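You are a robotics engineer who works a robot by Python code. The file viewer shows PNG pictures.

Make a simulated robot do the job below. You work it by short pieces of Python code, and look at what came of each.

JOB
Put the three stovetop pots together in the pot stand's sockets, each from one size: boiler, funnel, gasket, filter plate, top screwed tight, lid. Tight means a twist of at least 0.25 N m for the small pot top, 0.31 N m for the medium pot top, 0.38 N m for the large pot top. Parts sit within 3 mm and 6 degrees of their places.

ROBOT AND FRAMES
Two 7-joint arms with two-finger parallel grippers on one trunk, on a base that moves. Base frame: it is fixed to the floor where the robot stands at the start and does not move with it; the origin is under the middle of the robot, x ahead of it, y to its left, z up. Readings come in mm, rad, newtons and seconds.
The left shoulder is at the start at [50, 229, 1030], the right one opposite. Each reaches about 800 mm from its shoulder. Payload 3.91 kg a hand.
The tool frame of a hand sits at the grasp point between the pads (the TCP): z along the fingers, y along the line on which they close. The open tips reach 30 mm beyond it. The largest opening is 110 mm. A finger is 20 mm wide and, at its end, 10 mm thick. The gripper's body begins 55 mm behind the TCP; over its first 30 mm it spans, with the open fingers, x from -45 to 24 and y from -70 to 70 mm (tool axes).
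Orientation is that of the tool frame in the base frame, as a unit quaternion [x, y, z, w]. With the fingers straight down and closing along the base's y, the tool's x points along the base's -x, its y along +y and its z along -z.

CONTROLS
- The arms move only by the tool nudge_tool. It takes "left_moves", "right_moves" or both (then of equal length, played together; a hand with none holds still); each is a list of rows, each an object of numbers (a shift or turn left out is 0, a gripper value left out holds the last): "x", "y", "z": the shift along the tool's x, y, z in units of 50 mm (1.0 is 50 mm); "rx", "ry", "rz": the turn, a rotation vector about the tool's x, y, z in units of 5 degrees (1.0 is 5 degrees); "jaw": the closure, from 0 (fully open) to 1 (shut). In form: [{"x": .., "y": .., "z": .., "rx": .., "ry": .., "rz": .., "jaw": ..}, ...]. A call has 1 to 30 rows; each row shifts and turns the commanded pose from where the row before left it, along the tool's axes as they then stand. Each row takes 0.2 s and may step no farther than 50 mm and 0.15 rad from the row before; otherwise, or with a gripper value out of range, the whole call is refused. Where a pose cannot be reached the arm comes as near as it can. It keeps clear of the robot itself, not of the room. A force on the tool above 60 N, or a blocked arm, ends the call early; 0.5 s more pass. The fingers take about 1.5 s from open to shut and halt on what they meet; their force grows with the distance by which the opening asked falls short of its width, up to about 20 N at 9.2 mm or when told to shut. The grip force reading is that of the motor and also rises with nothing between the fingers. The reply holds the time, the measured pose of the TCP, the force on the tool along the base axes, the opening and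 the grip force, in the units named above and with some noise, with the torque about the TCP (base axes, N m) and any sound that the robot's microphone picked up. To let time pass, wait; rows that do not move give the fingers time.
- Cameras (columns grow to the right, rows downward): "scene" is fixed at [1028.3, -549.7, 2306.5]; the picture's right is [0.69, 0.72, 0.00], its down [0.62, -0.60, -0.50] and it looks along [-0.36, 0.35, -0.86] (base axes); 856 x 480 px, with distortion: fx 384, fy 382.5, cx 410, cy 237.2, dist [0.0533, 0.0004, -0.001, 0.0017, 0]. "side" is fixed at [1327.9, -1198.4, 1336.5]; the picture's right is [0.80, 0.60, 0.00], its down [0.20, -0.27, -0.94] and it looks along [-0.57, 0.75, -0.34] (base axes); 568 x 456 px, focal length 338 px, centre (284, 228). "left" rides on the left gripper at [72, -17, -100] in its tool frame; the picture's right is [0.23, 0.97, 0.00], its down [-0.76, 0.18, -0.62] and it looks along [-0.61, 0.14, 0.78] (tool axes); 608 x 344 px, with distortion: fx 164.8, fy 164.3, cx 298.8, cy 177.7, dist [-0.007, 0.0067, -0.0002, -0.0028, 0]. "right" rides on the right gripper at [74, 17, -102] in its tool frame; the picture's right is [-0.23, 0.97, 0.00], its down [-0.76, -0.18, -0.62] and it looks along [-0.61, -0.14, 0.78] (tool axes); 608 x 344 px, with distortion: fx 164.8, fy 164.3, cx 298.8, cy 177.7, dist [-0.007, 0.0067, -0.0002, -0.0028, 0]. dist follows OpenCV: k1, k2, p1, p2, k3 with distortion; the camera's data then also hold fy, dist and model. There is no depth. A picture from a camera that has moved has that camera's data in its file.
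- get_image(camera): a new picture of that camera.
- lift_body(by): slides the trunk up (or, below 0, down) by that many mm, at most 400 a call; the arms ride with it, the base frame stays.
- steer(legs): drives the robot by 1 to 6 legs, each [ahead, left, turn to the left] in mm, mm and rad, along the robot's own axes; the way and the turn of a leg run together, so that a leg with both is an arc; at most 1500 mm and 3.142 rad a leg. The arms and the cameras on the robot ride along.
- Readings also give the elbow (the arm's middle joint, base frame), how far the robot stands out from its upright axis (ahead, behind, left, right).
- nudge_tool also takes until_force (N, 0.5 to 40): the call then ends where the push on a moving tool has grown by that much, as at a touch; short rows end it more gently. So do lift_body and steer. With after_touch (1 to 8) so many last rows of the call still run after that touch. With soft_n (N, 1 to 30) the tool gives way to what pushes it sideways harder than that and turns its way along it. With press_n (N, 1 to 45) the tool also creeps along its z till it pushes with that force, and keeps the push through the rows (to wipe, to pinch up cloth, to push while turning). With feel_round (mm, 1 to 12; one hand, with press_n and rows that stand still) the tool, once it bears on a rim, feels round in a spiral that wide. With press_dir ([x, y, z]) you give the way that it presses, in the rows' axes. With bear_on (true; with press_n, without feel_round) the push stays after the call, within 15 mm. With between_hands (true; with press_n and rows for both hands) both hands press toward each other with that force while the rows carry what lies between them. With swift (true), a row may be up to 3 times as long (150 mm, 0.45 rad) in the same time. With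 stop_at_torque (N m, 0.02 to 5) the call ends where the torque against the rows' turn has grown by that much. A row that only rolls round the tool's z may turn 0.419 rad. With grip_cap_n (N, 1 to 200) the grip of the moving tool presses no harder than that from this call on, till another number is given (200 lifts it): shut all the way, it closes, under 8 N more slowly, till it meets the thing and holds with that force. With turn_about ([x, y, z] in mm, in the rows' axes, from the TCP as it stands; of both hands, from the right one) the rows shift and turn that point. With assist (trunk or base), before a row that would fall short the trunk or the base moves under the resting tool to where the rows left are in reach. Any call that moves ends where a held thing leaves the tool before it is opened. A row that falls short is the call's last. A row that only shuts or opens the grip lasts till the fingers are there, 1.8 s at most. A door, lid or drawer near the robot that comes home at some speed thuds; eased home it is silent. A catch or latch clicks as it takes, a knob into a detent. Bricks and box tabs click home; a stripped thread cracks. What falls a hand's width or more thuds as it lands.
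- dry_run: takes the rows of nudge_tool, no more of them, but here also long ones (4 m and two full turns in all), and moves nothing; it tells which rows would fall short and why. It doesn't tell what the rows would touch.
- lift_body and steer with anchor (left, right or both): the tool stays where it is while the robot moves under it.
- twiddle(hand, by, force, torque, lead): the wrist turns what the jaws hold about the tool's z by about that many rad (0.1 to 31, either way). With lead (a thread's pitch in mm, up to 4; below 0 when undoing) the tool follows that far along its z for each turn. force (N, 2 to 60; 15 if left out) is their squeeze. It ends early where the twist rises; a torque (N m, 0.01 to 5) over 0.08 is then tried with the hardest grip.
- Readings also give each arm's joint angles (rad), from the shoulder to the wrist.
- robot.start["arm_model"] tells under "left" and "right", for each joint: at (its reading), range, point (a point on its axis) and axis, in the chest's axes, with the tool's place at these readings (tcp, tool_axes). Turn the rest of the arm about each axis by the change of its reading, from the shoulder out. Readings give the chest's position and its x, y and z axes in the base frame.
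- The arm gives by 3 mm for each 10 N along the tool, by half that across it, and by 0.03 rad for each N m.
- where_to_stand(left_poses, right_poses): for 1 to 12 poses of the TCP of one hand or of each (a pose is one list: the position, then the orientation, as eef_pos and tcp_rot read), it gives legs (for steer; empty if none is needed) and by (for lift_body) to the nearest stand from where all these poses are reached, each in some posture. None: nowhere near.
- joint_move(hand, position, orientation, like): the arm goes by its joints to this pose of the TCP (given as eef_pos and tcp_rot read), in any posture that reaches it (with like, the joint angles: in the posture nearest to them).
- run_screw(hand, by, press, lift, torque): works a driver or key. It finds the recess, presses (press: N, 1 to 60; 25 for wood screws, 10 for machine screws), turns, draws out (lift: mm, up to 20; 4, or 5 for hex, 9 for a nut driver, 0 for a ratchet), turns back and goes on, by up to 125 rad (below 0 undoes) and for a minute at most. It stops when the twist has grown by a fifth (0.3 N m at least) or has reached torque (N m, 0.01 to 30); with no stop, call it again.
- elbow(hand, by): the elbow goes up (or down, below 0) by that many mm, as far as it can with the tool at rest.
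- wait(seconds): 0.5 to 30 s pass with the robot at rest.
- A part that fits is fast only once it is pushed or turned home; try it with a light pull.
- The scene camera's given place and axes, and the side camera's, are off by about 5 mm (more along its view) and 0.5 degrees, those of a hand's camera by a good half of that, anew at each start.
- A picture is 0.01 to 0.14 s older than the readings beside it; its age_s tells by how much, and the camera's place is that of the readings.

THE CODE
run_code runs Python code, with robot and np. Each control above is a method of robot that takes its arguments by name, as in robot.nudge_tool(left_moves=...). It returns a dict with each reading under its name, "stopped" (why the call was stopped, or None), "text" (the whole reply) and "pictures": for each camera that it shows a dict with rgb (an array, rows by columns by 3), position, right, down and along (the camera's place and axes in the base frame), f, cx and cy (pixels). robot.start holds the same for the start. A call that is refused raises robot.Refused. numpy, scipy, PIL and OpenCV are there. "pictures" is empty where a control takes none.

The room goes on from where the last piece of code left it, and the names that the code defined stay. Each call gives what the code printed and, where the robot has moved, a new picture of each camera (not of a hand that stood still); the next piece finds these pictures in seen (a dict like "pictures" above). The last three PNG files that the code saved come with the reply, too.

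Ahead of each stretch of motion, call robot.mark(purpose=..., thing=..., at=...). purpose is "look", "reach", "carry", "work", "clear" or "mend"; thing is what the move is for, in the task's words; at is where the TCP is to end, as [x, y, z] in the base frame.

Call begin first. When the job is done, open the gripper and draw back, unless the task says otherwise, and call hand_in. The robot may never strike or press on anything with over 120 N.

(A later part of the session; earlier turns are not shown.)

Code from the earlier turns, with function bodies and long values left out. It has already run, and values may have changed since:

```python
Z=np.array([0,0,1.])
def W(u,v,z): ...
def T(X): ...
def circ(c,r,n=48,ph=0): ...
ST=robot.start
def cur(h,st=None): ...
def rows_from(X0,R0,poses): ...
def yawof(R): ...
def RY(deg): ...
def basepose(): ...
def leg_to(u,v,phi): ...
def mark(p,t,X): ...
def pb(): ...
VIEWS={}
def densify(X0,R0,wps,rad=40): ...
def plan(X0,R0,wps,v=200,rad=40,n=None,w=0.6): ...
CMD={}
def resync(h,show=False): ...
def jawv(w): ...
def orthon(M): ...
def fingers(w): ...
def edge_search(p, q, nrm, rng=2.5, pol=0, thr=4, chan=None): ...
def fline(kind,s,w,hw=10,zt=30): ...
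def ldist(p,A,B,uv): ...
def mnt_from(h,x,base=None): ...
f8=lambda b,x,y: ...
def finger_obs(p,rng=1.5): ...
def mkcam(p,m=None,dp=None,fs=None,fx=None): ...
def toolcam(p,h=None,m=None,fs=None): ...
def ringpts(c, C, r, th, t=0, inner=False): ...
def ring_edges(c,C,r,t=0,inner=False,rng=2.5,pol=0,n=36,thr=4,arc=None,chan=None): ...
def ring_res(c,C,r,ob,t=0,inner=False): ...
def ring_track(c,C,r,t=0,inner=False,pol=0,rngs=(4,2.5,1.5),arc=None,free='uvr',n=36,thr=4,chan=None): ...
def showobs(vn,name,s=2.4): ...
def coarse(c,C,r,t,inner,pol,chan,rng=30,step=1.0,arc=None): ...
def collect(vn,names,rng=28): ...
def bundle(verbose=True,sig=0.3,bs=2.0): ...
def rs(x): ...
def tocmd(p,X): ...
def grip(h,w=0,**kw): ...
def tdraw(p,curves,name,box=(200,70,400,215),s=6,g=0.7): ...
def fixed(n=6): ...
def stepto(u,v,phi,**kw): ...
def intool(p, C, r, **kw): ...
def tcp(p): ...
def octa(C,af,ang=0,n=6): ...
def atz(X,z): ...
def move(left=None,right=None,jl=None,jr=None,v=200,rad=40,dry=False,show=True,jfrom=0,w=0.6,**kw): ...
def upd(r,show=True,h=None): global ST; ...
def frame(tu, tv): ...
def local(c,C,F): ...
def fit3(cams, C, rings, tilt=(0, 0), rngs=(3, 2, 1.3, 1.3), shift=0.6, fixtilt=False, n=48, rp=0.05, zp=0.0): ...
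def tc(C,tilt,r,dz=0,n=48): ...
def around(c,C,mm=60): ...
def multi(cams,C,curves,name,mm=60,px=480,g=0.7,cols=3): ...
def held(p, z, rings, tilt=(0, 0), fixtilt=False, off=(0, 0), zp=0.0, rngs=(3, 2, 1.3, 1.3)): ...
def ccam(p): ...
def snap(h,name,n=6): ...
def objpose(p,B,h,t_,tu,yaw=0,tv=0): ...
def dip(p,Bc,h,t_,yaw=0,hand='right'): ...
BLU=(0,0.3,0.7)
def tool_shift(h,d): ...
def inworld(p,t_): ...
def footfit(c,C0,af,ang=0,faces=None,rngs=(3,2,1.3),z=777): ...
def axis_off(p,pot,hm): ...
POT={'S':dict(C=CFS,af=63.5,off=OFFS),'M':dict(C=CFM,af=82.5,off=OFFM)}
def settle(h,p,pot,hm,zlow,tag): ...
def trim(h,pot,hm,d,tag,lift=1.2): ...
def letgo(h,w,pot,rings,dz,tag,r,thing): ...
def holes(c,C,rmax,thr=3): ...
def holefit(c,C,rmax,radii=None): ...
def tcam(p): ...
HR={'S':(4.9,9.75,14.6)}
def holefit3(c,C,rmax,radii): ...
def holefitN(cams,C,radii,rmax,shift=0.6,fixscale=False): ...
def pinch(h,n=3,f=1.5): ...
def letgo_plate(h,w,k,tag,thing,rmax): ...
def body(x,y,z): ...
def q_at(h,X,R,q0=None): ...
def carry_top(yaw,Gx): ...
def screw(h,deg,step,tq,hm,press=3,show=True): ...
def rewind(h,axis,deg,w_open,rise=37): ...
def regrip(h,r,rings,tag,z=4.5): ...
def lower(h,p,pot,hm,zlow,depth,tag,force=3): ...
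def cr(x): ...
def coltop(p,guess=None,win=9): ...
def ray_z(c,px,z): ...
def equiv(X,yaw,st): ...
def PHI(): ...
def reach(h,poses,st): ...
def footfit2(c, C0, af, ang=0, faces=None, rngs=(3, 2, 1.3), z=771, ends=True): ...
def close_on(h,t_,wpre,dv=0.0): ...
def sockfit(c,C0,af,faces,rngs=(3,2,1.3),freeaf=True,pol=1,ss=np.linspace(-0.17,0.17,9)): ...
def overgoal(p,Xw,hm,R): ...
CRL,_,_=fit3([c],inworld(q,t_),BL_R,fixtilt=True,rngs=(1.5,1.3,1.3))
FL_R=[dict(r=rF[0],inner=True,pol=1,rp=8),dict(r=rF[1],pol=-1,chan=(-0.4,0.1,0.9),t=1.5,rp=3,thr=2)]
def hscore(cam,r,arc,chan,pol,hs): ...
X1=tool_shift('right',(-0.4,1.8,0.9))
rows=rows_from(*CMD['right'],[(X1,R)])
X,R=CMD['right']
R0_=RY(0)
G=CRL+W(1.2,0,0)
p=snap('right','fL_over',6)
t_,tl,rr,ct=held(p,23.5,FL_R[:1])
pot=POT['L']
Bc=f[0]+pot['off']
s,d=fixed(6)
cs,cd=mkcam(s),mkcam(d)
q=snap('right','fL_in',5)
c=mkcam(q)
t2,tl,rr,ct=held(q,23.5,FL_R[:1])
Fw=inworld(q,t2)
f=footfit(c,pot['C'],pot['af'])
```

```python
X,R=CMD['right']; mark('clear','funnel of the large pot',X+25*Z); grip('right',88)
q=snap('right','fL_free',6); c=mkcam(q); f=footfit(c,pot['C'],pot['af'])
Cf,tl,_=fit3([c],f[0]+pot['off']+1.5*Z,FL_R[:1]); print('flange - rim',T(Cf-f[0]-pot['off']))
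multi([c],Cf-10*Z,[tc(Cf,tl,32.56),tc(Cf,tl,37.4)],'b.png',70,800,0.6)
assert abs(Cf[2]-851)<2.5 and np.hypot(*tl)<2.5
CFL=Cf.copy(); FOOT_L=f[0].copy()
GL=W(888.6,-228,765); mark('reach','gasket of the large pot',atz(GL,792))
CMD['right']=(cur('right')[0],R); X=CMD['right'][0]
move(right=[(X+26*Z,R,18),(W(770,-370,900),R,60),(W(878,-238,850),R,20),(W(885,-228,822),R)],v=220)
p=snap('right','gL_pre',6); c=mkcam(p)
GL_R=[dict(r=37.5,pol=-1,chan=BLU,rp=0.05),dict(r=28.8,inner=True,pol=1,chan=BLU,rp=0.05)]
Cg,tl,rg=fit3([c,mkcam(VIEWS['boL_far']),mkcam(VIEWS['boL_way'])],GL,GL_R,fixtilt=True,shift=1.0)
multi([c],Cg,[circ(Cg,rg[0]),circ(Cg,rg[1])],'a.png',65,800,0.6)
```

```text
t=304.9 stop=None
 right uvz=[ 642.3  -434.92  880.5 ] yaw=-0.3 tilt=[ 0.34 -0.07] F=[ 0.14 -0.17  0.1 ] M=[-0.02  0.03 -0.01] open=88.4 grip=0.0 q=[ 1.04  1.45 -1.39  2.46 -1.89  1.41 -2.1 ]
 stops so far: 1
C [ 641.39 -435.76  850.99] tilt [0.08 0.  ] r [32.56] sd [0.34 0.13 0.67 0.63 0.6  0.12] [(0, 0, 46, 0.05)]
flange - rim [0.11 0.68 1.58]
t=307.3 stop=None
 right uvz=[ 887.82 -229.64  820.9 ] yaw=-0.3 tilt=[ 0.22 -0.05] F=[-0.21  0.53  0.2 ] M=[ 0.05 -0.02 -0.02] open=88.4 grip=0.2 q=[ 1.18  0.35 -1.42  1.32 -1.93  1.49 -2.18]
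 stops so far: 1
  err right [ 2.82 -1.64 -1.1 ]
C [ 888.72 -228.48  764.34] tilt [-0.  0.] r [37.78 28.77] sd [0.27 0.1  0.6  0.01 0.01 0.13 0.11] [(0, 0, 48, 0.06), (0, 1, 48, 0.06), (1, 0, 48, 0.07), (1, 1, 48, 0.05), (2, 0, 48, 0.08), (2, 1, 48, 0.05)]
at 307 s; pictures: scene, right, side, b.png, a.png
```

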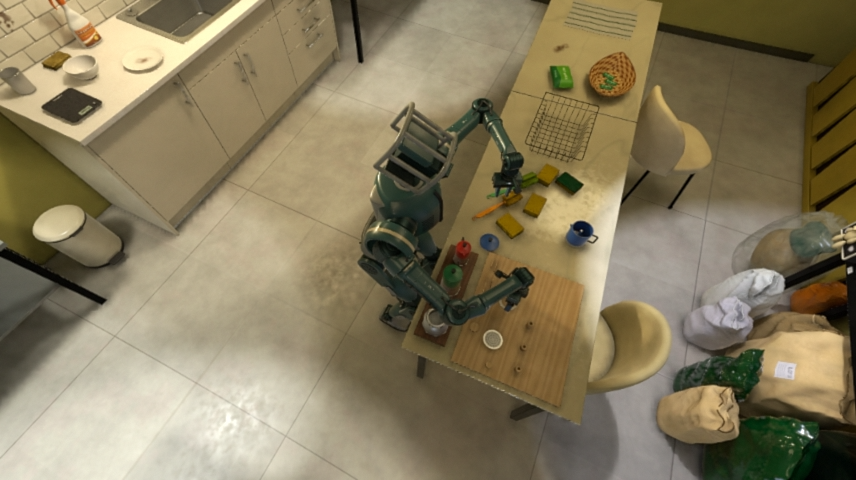

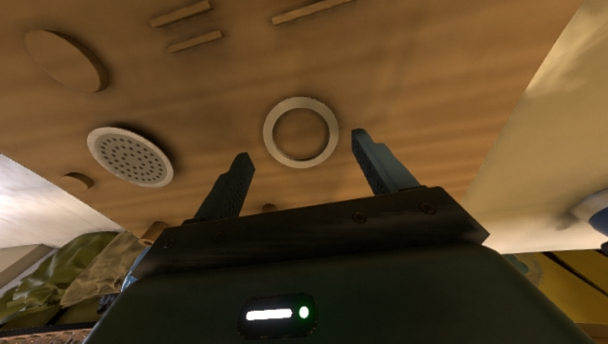

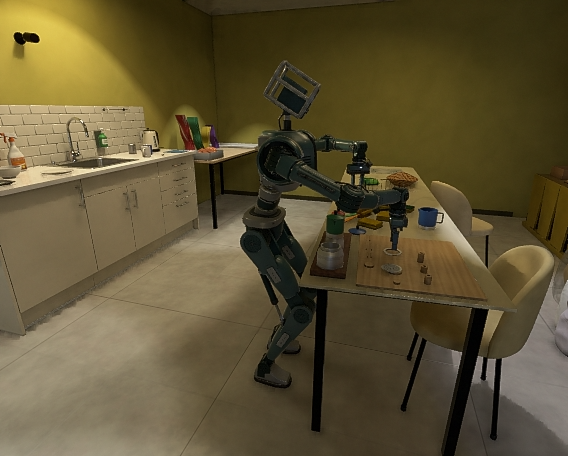

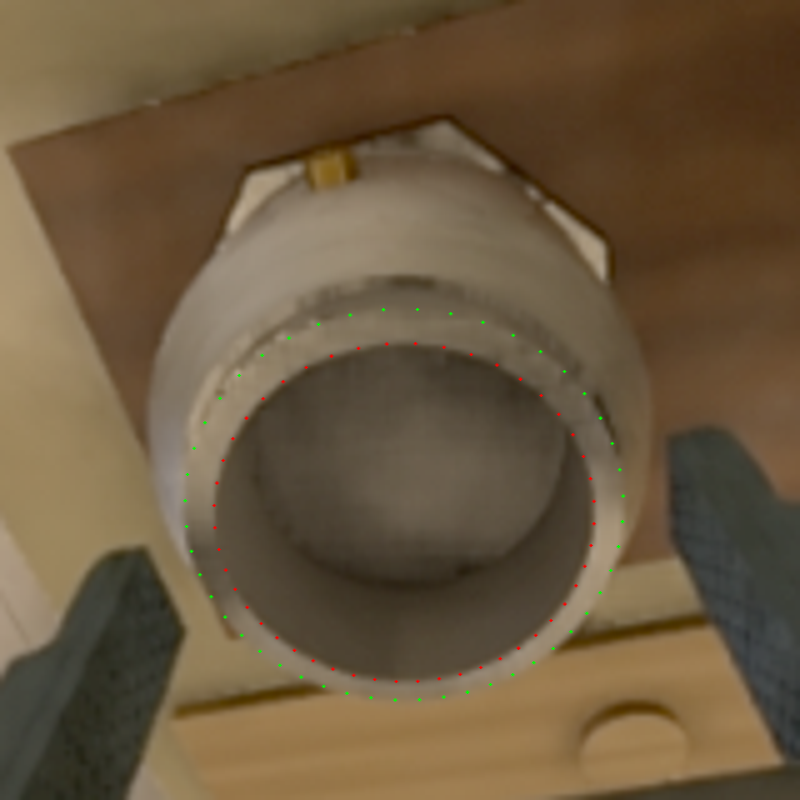

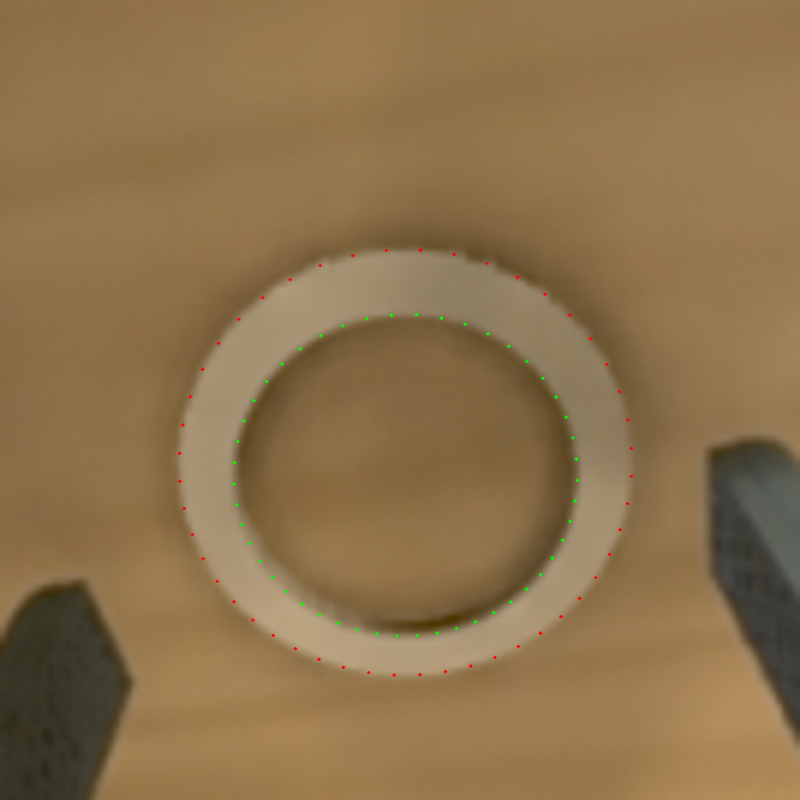

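```python
POT['L']=dict(C=FOOT_L,af=100.3,off=W(0.3,0.4,74.0)); pot=POT['L']
GL_R=[dict(r=rg[0],pol=-1,chan=BLU,rp=5),dict(r=rg[1],inner=True,pol=1,chan=BLU,rp=5)]
G=tocmd(p,atz(Cg,791)); R=CMD['right'][1]
move(right=[(G+14*Z,R,6),(G-4*Z,R)],v=24,jr=85,until_force=2.5)
p=snap('right','gL_at',5); t_,tl,rr,ct=held(p,27,GL_R,fixtilt=True)
multi([ct],W(*t_),[circ(W(*t_),rg[0])],'a.png',60,700,0.6)
```

```text
t=309.8 stop=stopped in row 10 (right hand): the force on the tool changed by as much as was asked; the commanded pose now lies on the row's line, as far along as the tool got
 right uvz=[ 887.62 -228.36  790.3 ] yaw=-0.3 tilt=[ 0.22 -0.05] F=[0.58 0.07 0.9 ] M=[0.04 0.02 0.  ] open=84.2 grip=0.1 q=[ 1.14  0.33 -1.45  1.27 -1.96  1.43 -2.2 ]
 stops so far: 1
  cmd [ 885.76 -226.68  790.29]
C [  1.47  -0.25 -26.55] tilt [-0.  0.] r [37.76 28.8 ] sd [0.32 0.09 0.55 0.01 0.01 0.16 0.13] [(0, 0, 48, 0.1), (0, 1, 45, 0.08)]
at 310 s; pictures: scene, right, side, a.png
```

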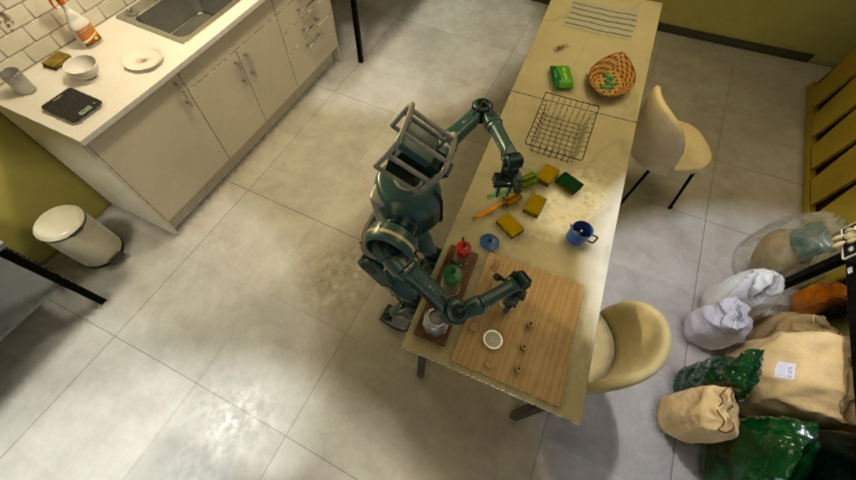

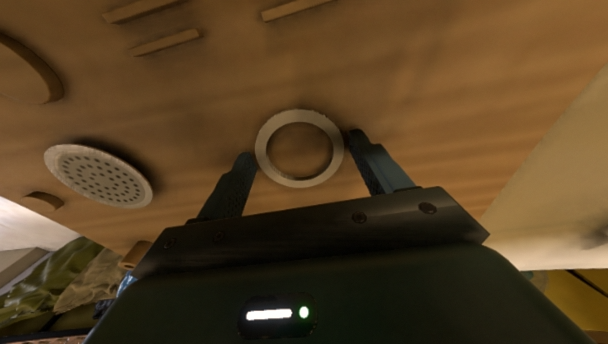

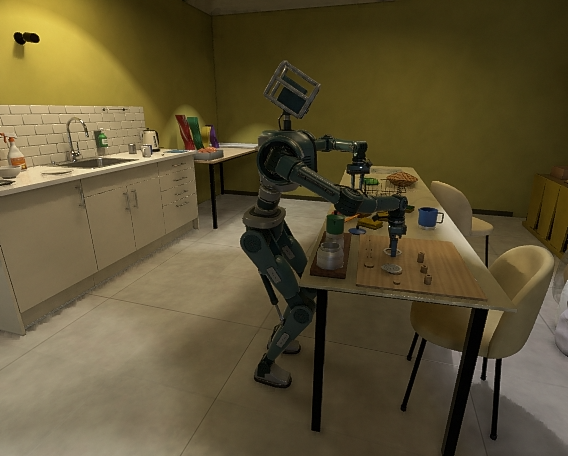

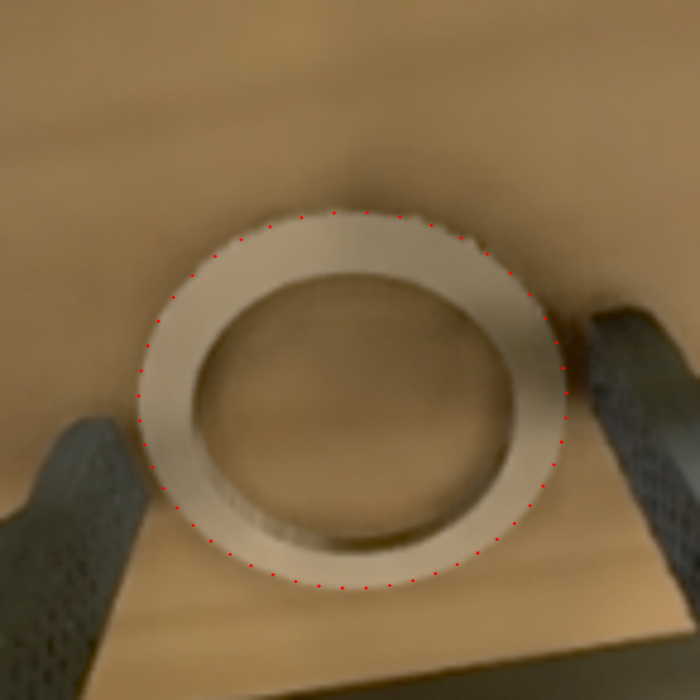

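```python
pinch('right')
p=snap('right','gL_held',4); t_,tl,rr,ct=held(p,27,GL_R)
assert 70<ST['right_opening']<77 and np.hypot(*tl)<3
X,R=CMD['right']; Cf=pot['C']+pot['off']; mark('carry','gasket of the large pot',Cf+30*Z)
G=atz(Cf-W(t_[0],t_[1],0),898)
move(right=[(X+45*Z,R,30),(W(770,-365,908),R,60),(G+10*Z,R,10),(G,R)],v=200)
p=snap('right','gL_over',6); t_,tl,rr,ct=held(p,27,GL_R); d,f=axis_off(p,pot,t_); print(T(d),f[1:])
c=mkcam(p); multi([c],Cf+10*Z,[circ(f[0]+pot['off'],37.4),circ(inworld(p,t_),rg[0])],'a.png',70,800,0.6)
```

```text
t=311.3 stop=None
 right uvz=[ 887.91 -228.92  790.1 ] yaw=-0.1 tilt=[ 0.22 -0.05] F=[-0.58  0.91  3.  ] M=[-0.02  0.05  0.  ] open=73.9 grip=19.9 q=[ 1.14  0.33 -1.45  1.27 -1.96  1.43 -2.2 ]
 stops so far: 1
C [  1.27  -0.25 -26.33] tilt [-0.15  0.52] r [37.76 28.79] sd [0.33 0.1  0.6  0.42 0.4  0.16 0.13] [(0, 0, 48, 0.08), (0, 1, 46, 0.07)]
t=314.1 stop=None
 right uvz=[ 639.21 -434.99  896.4 ] yaw=-0.1 tilt=[ 0.11 -0.02] F=[-0.26 -0.1  -0.6 ] M=[0.04 0.02 0.  ] open=73.9 grip=20.2 q=[ 1.06  1.47 -1.35  2.49 -1.84  1.44 -2.1 ]
 stops so far: 1
  err right [-0.83  0.81 -1.6 ]
C [  1.07  -0.07 -25.95] tilt [0.14 0.76] r [37.78 28.77] sd [0.38 0.14 0.69 0.55 0.47 0.17 0.14] [(0, 0, 36, 0.13), (0, 1, 40, 0.08)]
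[  0.55  -1.66 -19.95] (np.float64(-0.060784029043342555), 24, 0.135429704245673)
at 314 s; pictures: scene, right, side, a.png
```

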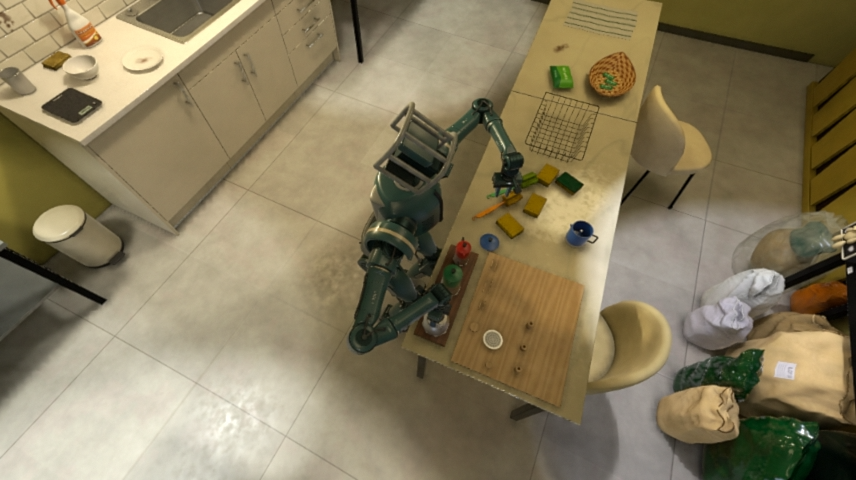

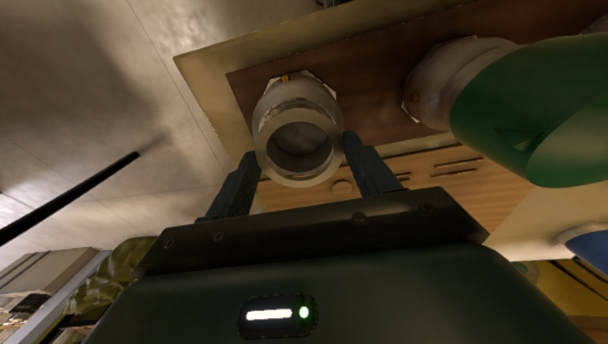

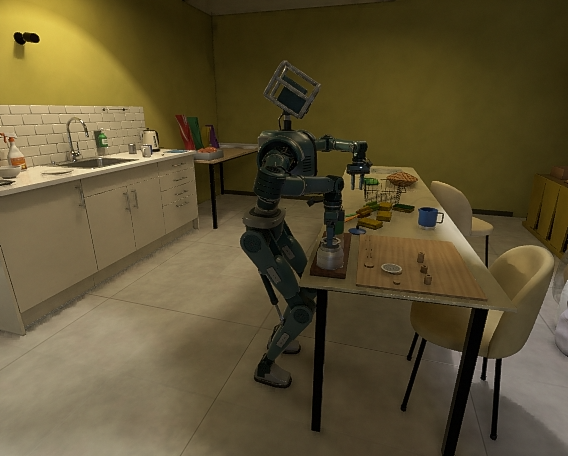

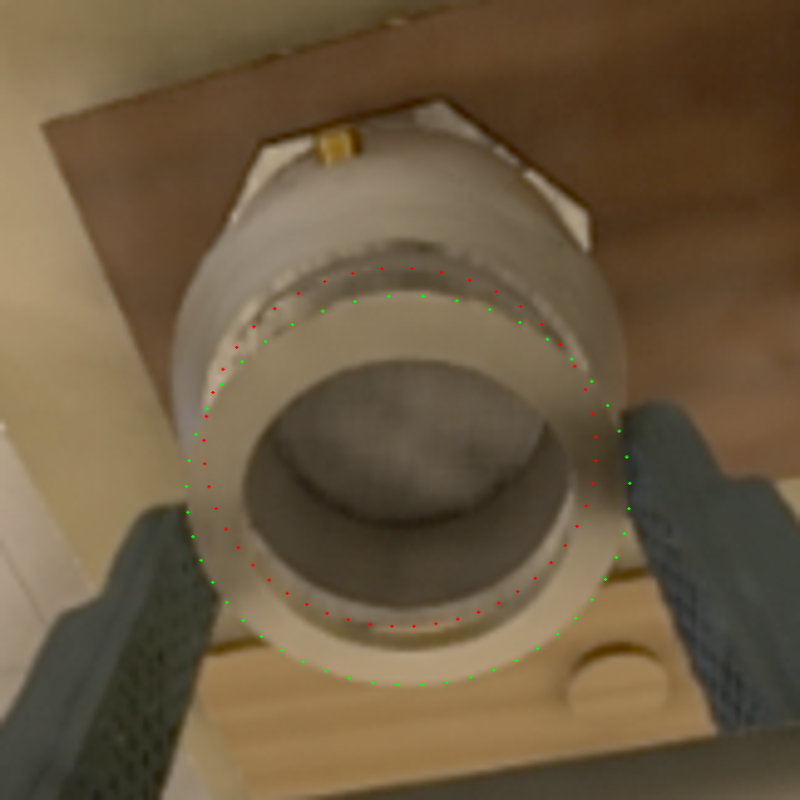

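```python
HG=np.array([1.15,-0.15,-26.1])
d=settle('right',p,pot,HG,884.5,'gL_set')
```

```text
off [  0.47  -1.58 -19.8 ] (np.float64(-0.060784029043342555), 24, 0.135429704245673)
off [-0.52  1.8  -7.6 ] (np.float64(-0.26021875193712385), 24, 0.08583939419066292)
t=316.6 stop=stopped in row 4 (right hand): the force on the tool changed by as much as was asked; the commanded pose now lies on the row's line, as far along as the tool got
 right uvz=[ 641.63 -435.72  882.7 ] yaw=-0.1 tilt=[ 0.22 -0.05] F=[-0.81  0.14  0.7 ] M=[0.06 0.02 0.03] open=73.9 grip=18.9 q=[ 1.02  1.46 -1.37  2.47 -1.89  1.4  -2.11]
 stops so far: 1
  cmd [ 640.1  -435.94  882.7 ]
off [-0.84  0.02 -6.33] (np.float64(-0.09113156028519744), 24, 0.14710122273186602)
at 317 s; pictures: scene, right, side
```

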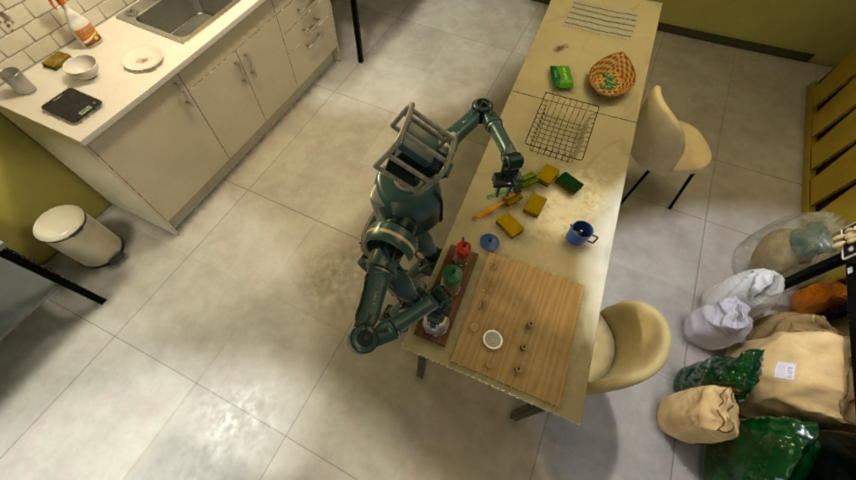

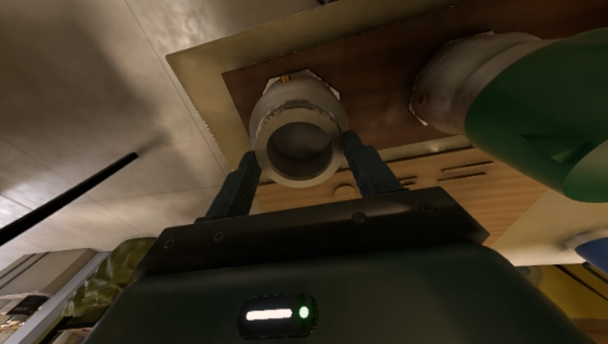

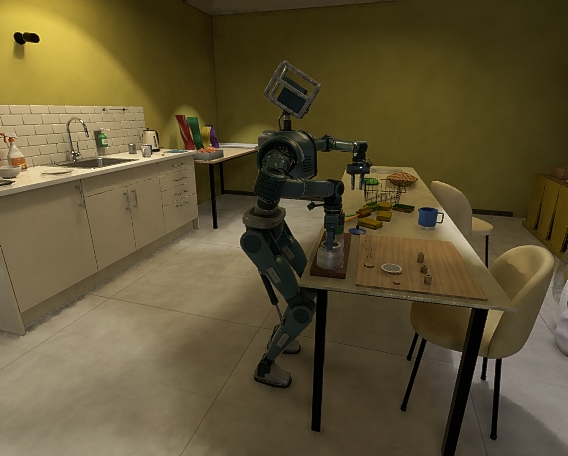

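```python
d=trim('right',pot,HG,d*0.9,'gL_trim',lift=0.8)
```

```text
off [ 0.23  0.3  -7.33] (np.float64(-0.08571981062494874), 24, 0.07373348859358785) [ 640.27 -436.32  883.1 ] [0.44 0.25 0.4 ]
at 317 s; pictures: scene, side
```

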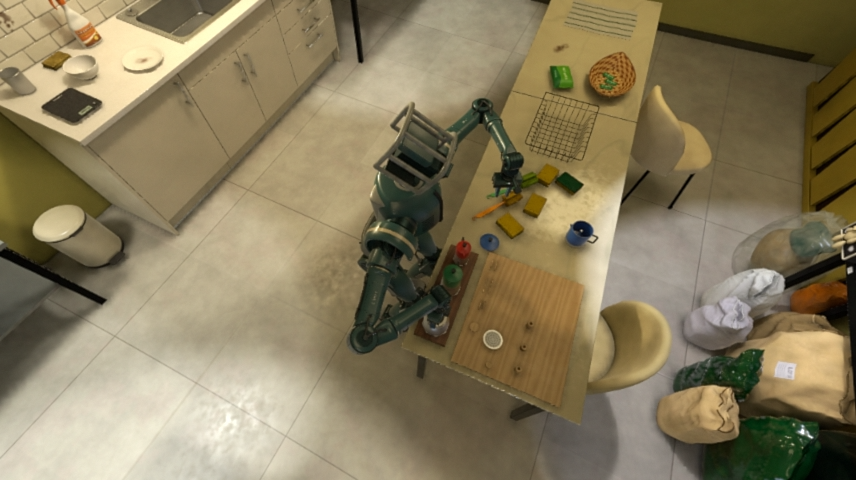

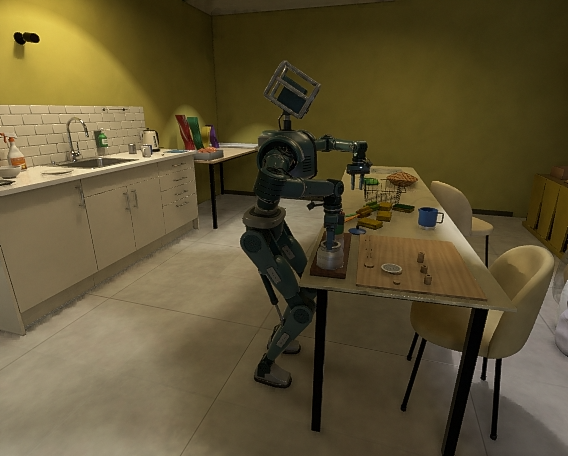

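```python
letgo('right',87,pot,GL_R,3.0,'gL_free',37.6,'gasket of the large pot')
PL=W(873.3,-407.9,770.3)
vs=[mkcam(VIEWS[n]) for n in ('boL_far','gL_pre','gL_at','fL_pre','fL_at','topM_r1')]
PLc,tlP,sc=holefitN([vs[0],vs[1],vs[3]],PL,HR['L'],29)
multi(vs,PL,[tc(PLc,tlP,37.6),circ(W(886,-414,768),10,16)],'a.png',60,500,0.6)
```

```text
t=317.9 stop=None
 right uvz=[ 640.36 -436.36  883.1 ] yaw=-0.1 tilt=[ 0.22 -0.05] F=[ 0.44 -0.74  0.6 ] M=[-0.01 -0.01  0.01] open=87.0 grip=0.1 q=[ 1.02  1.46 -1.37  2.47 -1.88  1.4  -2.11]
 stops so far: 1
C [ 641.75 -436.21  854.5 ] tilt [-0.  0.] r [37.87 28.74] sd [0.29 0.11 0.5  0.01 0.01 0.15 0.12] [(0, 0, 38, 0.16), (0, 1, 47, 0.11)]
part - axis [-0.18 -0.08  3.5 ]
holes C [ 873.5  -408.15  770.87] tilt [ 0.02 -0.08] scale 0.9917 sd [0.08 0.11 0.51 0.1  0.1  0.  ] [48, 48, 48] 55.3
at 318 s; pictures: scene, right, side, b.png, a.png
```

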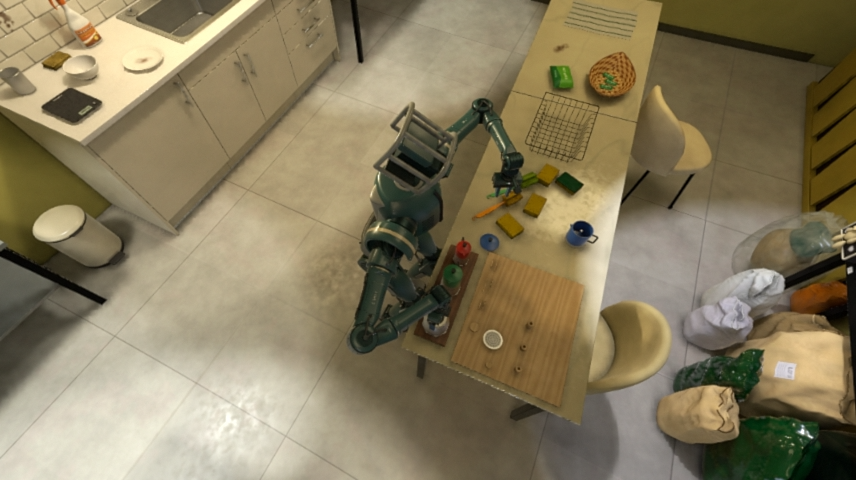

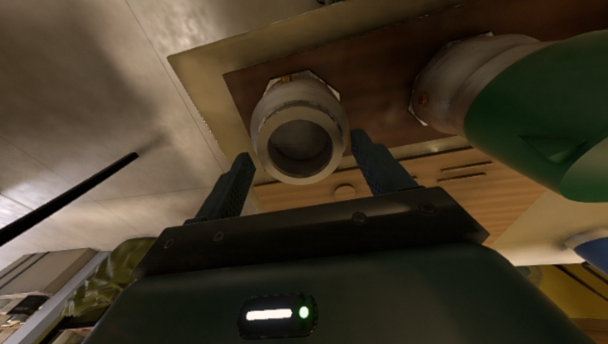

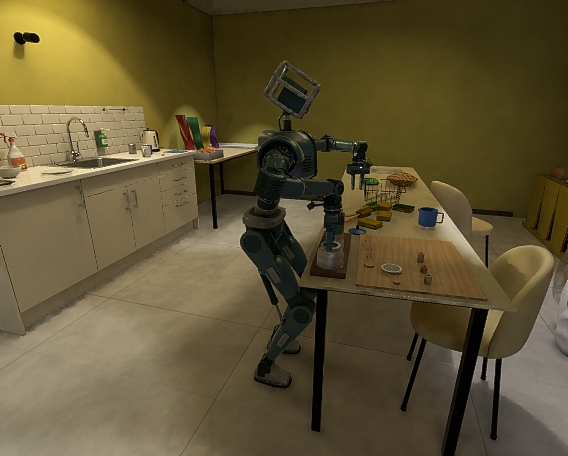

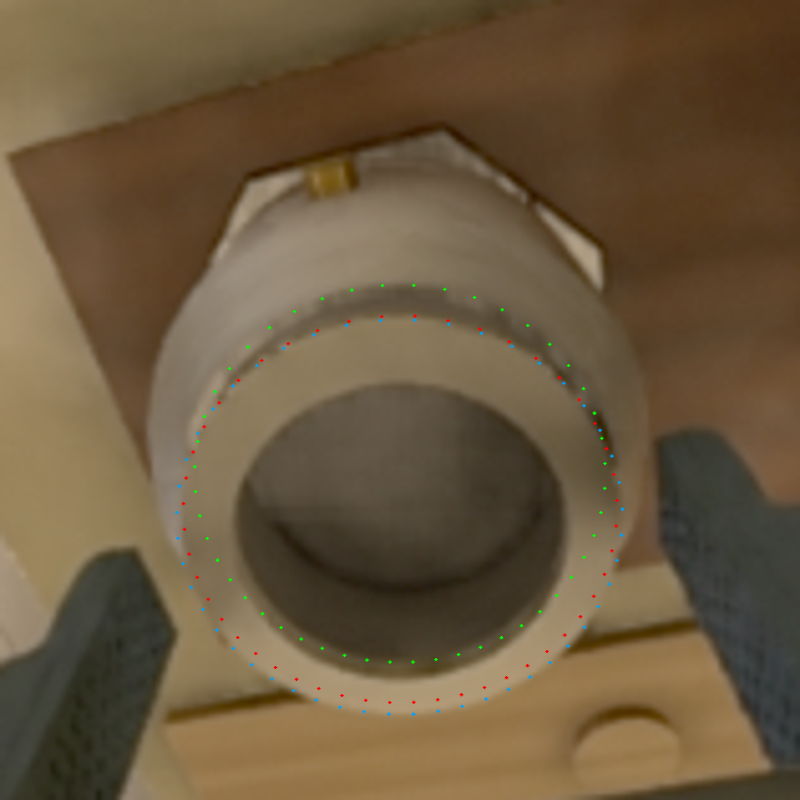

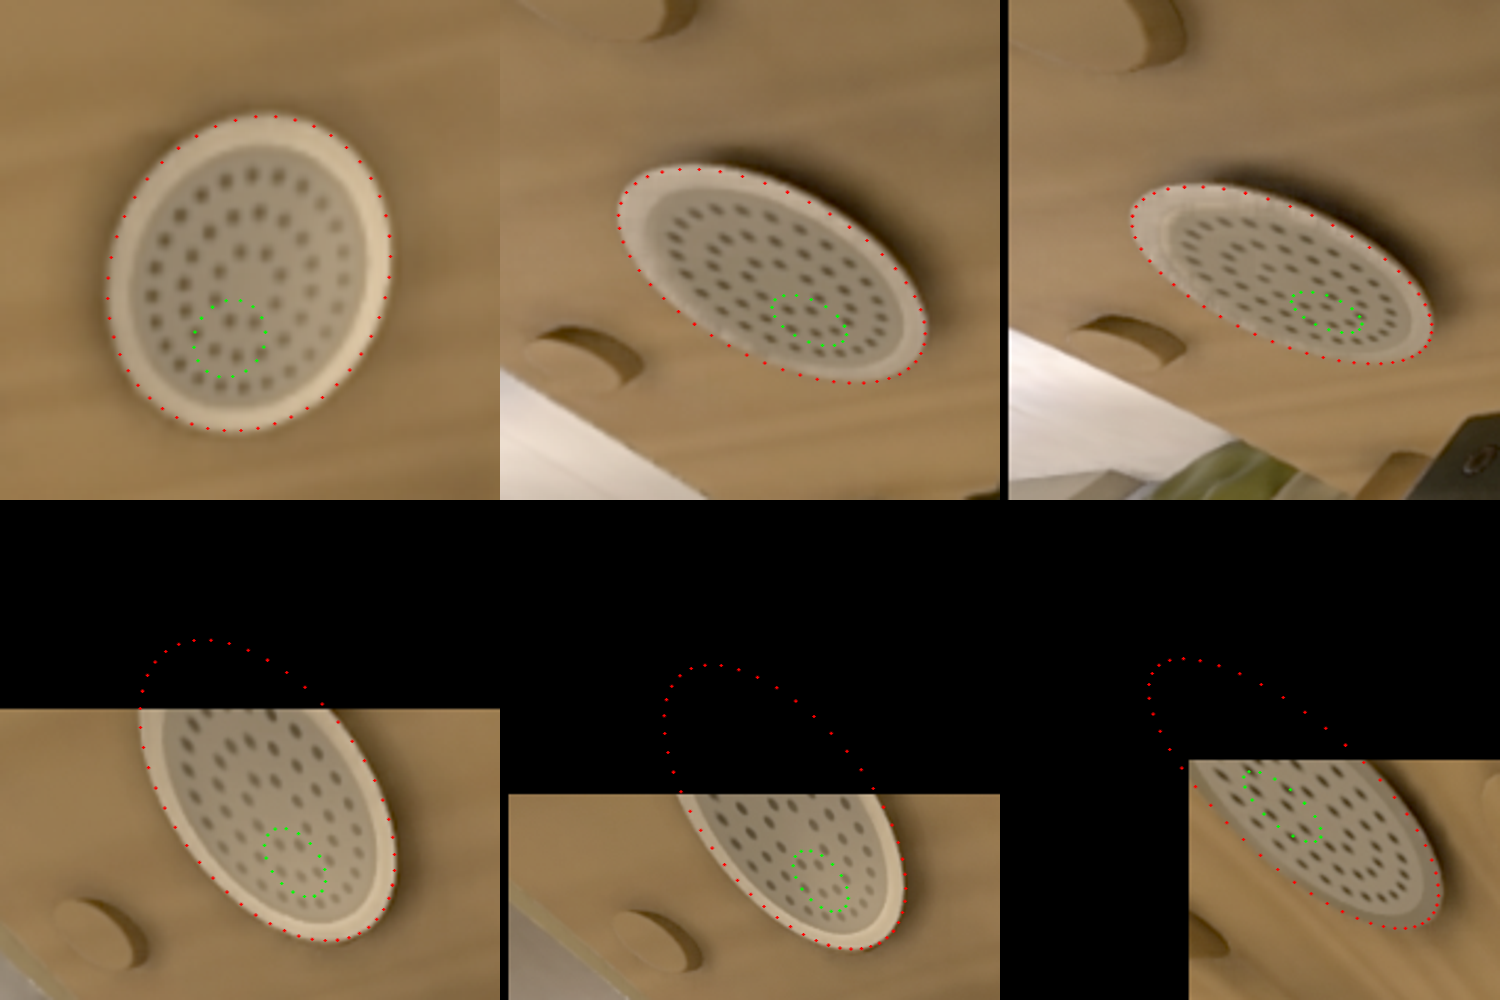

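```python
print([k for k in VIEWS if 'p' in k[:2].lower()])
for k in [k for k in VIEWS if k.lower().startswith(('pm','plm','ps','pls'))]:
    v_=VIEWS[k]
    if v_['open']<64 and v_['open']>44:
        try:
            kk='M' if v_['open']>55 else 'S'
            print(k,v_['open'],T(tcp(v_)),end=' '); holefitN([tcam(v_)],W(0,0,-27),HR[kk],22.5 if kk=='M' else 16.5,fixscale=True)
        except Exception as e: print(e)
X,R=CMD['right']; mark('reach','filter plate of the large pot',PLc+27*Z)
move(right=[(X+22*Z,R,16),(W(790,-420,890),R,50),(PLc+W(-4,0,55),R)],v=200)
p=snap('right','pL_pre',6); c=mkcam(p)
HR['L']=HR['L']*sc; PLc,tlP,_=holefitN([c],PLc,HR['L'],29,fixscale=True)
multi([c],PLc,[tc(PLc,tlP,37.6)],'a.png',65,800,0.6)
```

```text
['PS1', 'PS2', 'PS3', 'PS4', 'PS5a', 'PS5b', 'PS5c', 'PS6', 'PM1', 'PM2', 'PM3', 'PM4', 'PM5', 'PM6a', 'PM6b', 'PM7']
PS1 57.7 [ 861.1  -535.08  811.19] holes C [  0.76   2.83 -24.52] tilt [-2.04  1.67] scale 0.9999 sd [0.27 0.09 0.52 0.69 0.81 0.  ] [70] 260.6
PS2 54.9 [ 861.48 -533.44  791.24] holes C [  0.48   0.35 -28.53] tilt [-0.1  -0.26] scale 1.0000 sd [0.2  0.05 0.37 0.45 0.46 0.  ] [48] 8.0
PS3 45.7 [ 861.34 -533.04  791.07] holes C [  0.79  -0.21 -28.46] tilt [-0.6  -0.03] scale 1.0000 sd [0.2  0.05 0.36 0.45 0.46 0.  ] [48] 5.8
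PS4 45.7 [ 639.58 -120.25  879.98] holes C [  0.67  -0.18 -28.3 ] tilt [-0.07  0.1 ] scale 1.0000 sd [0.2  0.05 0.36 0.43 0.44 0.  ] [48] 4.5
PS5a 45.7 [ 640.79 -120.99  862.38] holes C [  0.7   -0.19 -28.36] tilt [-0.15  0.14] scale 1.0000 sd [0.2  0.05 0.36 0.43 0.45 0.  ] [48] 4.7
PS5b 45.7 [ 642.5  -120.84  858.98] holes C [  0.67  -0.17 -28.31] tilt [-0.11  0.2 ] scale 1.0000 sd [0.2  0.05 0.36 0.43 0.45 0.  ] [48] 4.8
PS5c 45.7 [ 641.75 -121.53  859.98] holes C [  0.67  -0.18 -28.29] tilt [-0.13  0.02] scale 1.0000 sd [0.2  0.05 0.36 0.43 0.45 0.  ] [48] 5.0
PS6 57.5 [ 641.8  -121.53  859.75] holes C [  1.28   1.29 -24.74] tilt [ 3.07 -3.38] scale 0.9999 sd [0.26 0.08 0.47 0.46 0.66 0.  ] [69] 255.4
PM4 59.7 [ 877.18 -415.68  803.21] holes C [ -0.18  -0.23 -28.73] tilt [-0.18  0.  ] scale 1.0000 sd [0.15 0.04 0.27 0.32 0.32 0.  ] [48] 7.0
PM5 59.7 [ 640.33 -265.35  888.82] holes C [ -0.2   -0.22 -28.66] tilt [-0.02  0.05] scale 1.0000 sd [0.15 0.04 0.28 0.32 0.31 0.  ] [48] 6.1
PM6a 59.7 [ 641.55 -262.31  872.55] holes C [ -0.22  -0.21 -28.63] tilt [ 0.03 -0.03] scale 1.0000 sd [0.15 0.04 0.28 0.32 0.31 0.  ] [48] 6.2
PM6b 59.7 [ 642.87 -263.68  871.52] holes C [ -0.19  -0.23 -28.7 ] tilt [-0.09 -0.06] scale 1.0000 sd [0.15 0.04 0.28 0.32 0.32 0.  ] [48] 6.9
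t=320.1 stop=None
 right uvz=[ 869.25 -410.76  824.7 ] yaw=-0.1 tilt=[ 0.11 -0.02] F=[-0.08 -0.18 -0.1 ] M=[-0.   -0.01  0.01] open=87.0 grip=0.1 q=[ 1.11  0.82 -1.35  1.53 -1.87  1.44 -2.44]
 stops so far: 1
  err right [-0.24 -2.61 -1.17]
holes C [ 873.18 -408.76  769.66] tilt [-0.12  0.34] scale 1.0000 sd [0.13 0.04 0.29 0.3  0.3  0.  ] [48] 8.8
at 320 s; pictures: scene, right, side, a.png
```

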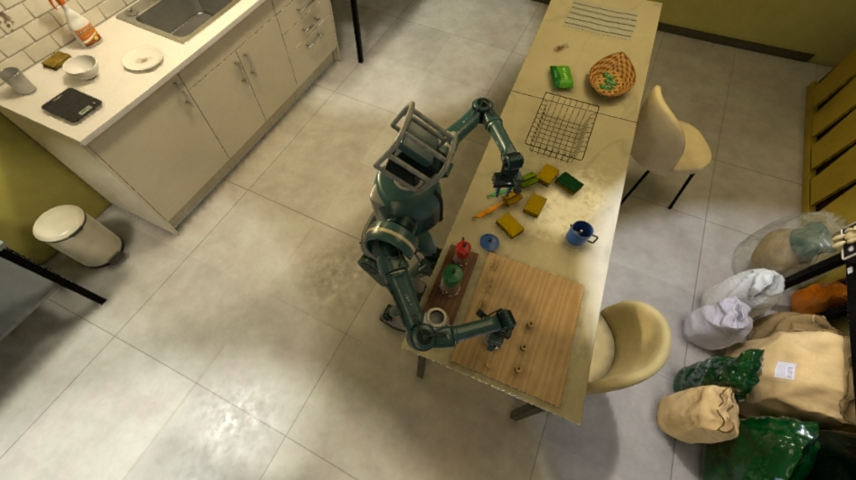

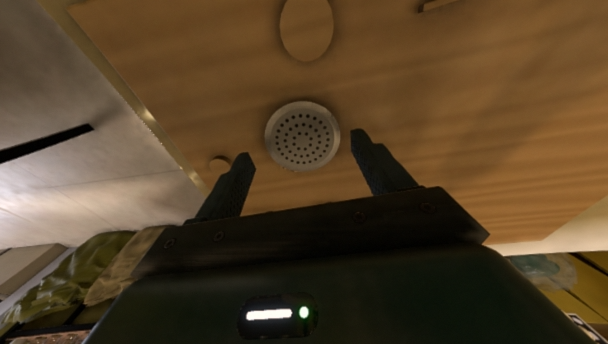

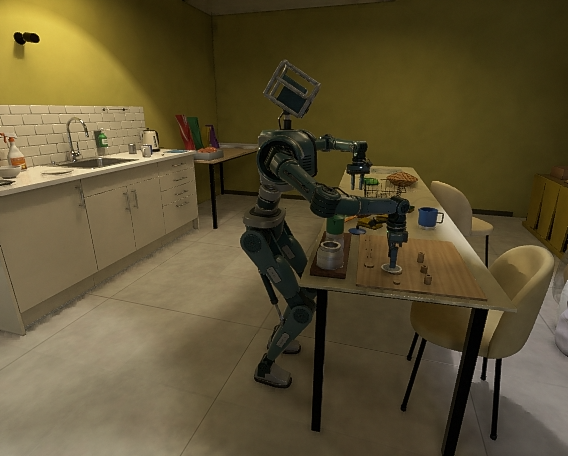

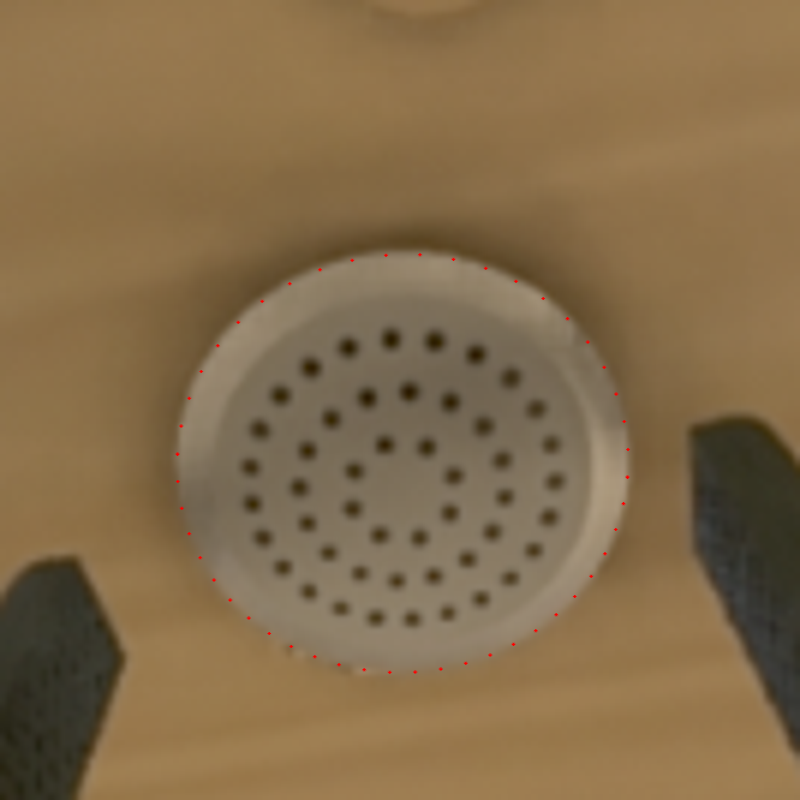

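```python
G=tocmd(p,PLc+28.0*Z); R=CMD['right'][1]
move(right=[(G+12*Z,R,6),(G,R)],v=50,jr=84)
p=snap('right','pL_at',5); Ct,tl,_=holefitN([tcam(p)],W(0,0,-28),HR['L'],29,fixscale=True); t_=T(Ct)
multi([tcam(p)],Ct,[tc(Ct,tl,37.6)],'a.png',60,700,0.6)
```

```text
t=321.4 stop=None
 right uvz=[ 875.21 -408.12  797.2 ] yaw=-0.1 tilt=[ 0.11 -0.02] F=[ 0.25 -0.44 -0.1 ] M=[-0.02  0.04  0.02] open=83.9 grip=0.1 q=[ 1.08  0.78 -1.36  1.46 -1.9   1.39 -2.47]
 stops so far: 1
  err right [ 1.7  -2.1  -0.64]
holes C [ -1.45  -0.08 -28.62] tilt [-0.08 -0.42] scale 1.0000 sd [0.12 0.04 0.23 0.25 0.25 0.  ] [48] 9.4
at 321 s; pictures: scene, right, side, a.png
```

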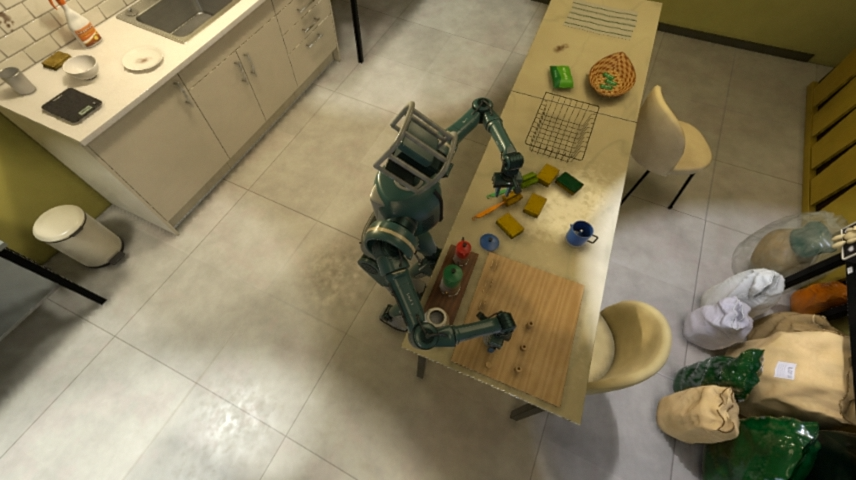

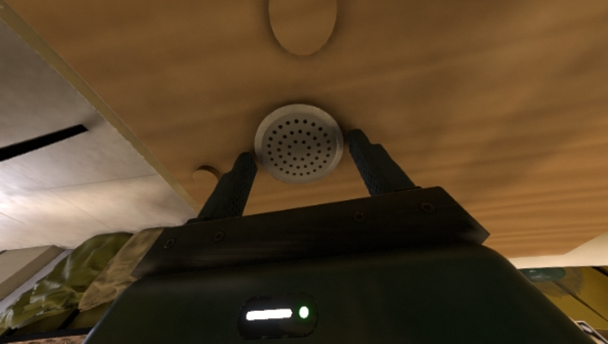

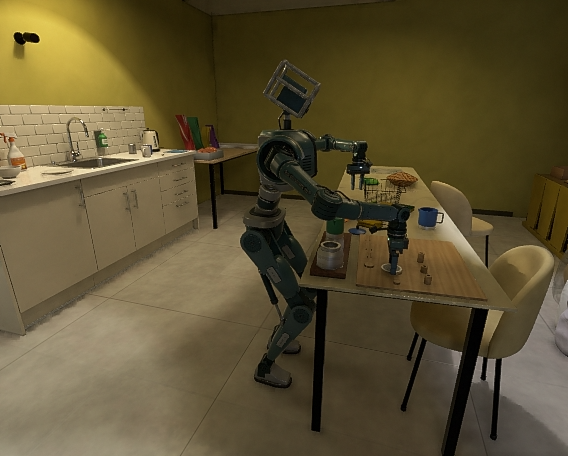

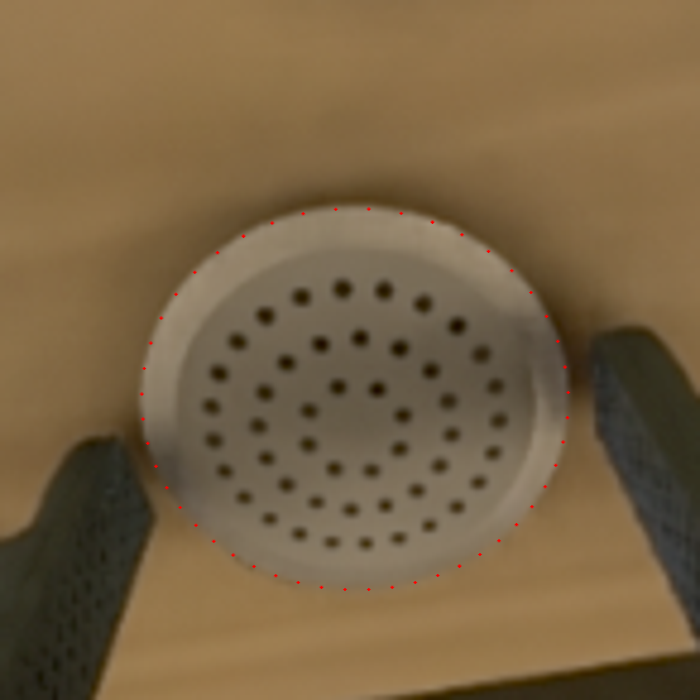

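```python
grip('right',0)
p=snap('right','pL_held',4); Ct,tl,_=holefitN([tcam(p)],Ct,HR['L'],29,fixscale=True); t_=T(Ct)
assert 70<ST['right_opening']<77 and np.hypot(*tl)<3 and t_[2]>-29.5
X,R=CMD['right']; Cf=pot['C']+pot['off']; mark('carry','filter plate of the large pot',Cf+33*Z)
G=atz(Cf-W(t_[0],t_[1],0),902)
move(right=[(X+45*Z,R,30),(W(780,-422,910),R,50),(G+9*Z,R,9),(G,R)],v=170)
p=snap('right','pL_over',6); Ct,tl,_=holefitN([tcam(p)],Ct,HR['L'],29,fixscale=True); t_=T(Ct); d,f=axis_off(p,pot,t_); print(T(d),f[1:])
c=mkcam(p); multi([c],Cf+10*Z,[circ(f[0]+pot['off']+3.5*Z,37.7),circ(inworld(p,t_),37.6)],'a.png',70,800,0.6)
```

```text
t=322.5 stop=None
 right uvz=[ 874.7  -407.79  798.1 ] yaw=0.1 tilt=[ 0.18 -0.27] F=[-0.09  0.04  0.3 ] M=[0.01 0.02 0.02] open=73.7 grip=19.9 q=[ 1.08  0.78 -1.36  1.46 -1.9   1.39 -2.46]
 stops so far: 1
holes C [ -1.49  -0.31 -29.  ] tilt [-0.64 -0.33] scale 1.0000 sd [0.12 0.04 0.22 0.26 0.25 0.  ] [48] 8.2
t=325.2 stop=None
 right uvz=[ 642.94 -436.95  901.5 ] yaw=-0.1 tilt=[ 0.2  -0.16] F=[ 0.86 -0.27 -0.7 ] M=[0.   0.03 0.02] open=73.7 grip=20.3 q=[ 1.02  1.47 -1.29  2.48 -1.82  1.45 -2.11]
 stops so far: 1
  err right [ 0.13 -1.2  -0.5 ]
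holes C [ -1.44  -0.33 -29.01] tilt [-0.42 -0.42] scale 1.0000 sd [0.12 0.04 0.23 0.27 0.27 0.  ] [48] 14.3
[ -0.13   1.44 -22.66] (np.float64(-0.30261161741941556), 23, 0.10246792821397507)
at 325 s; pictures: scene, right, side, a.png
```

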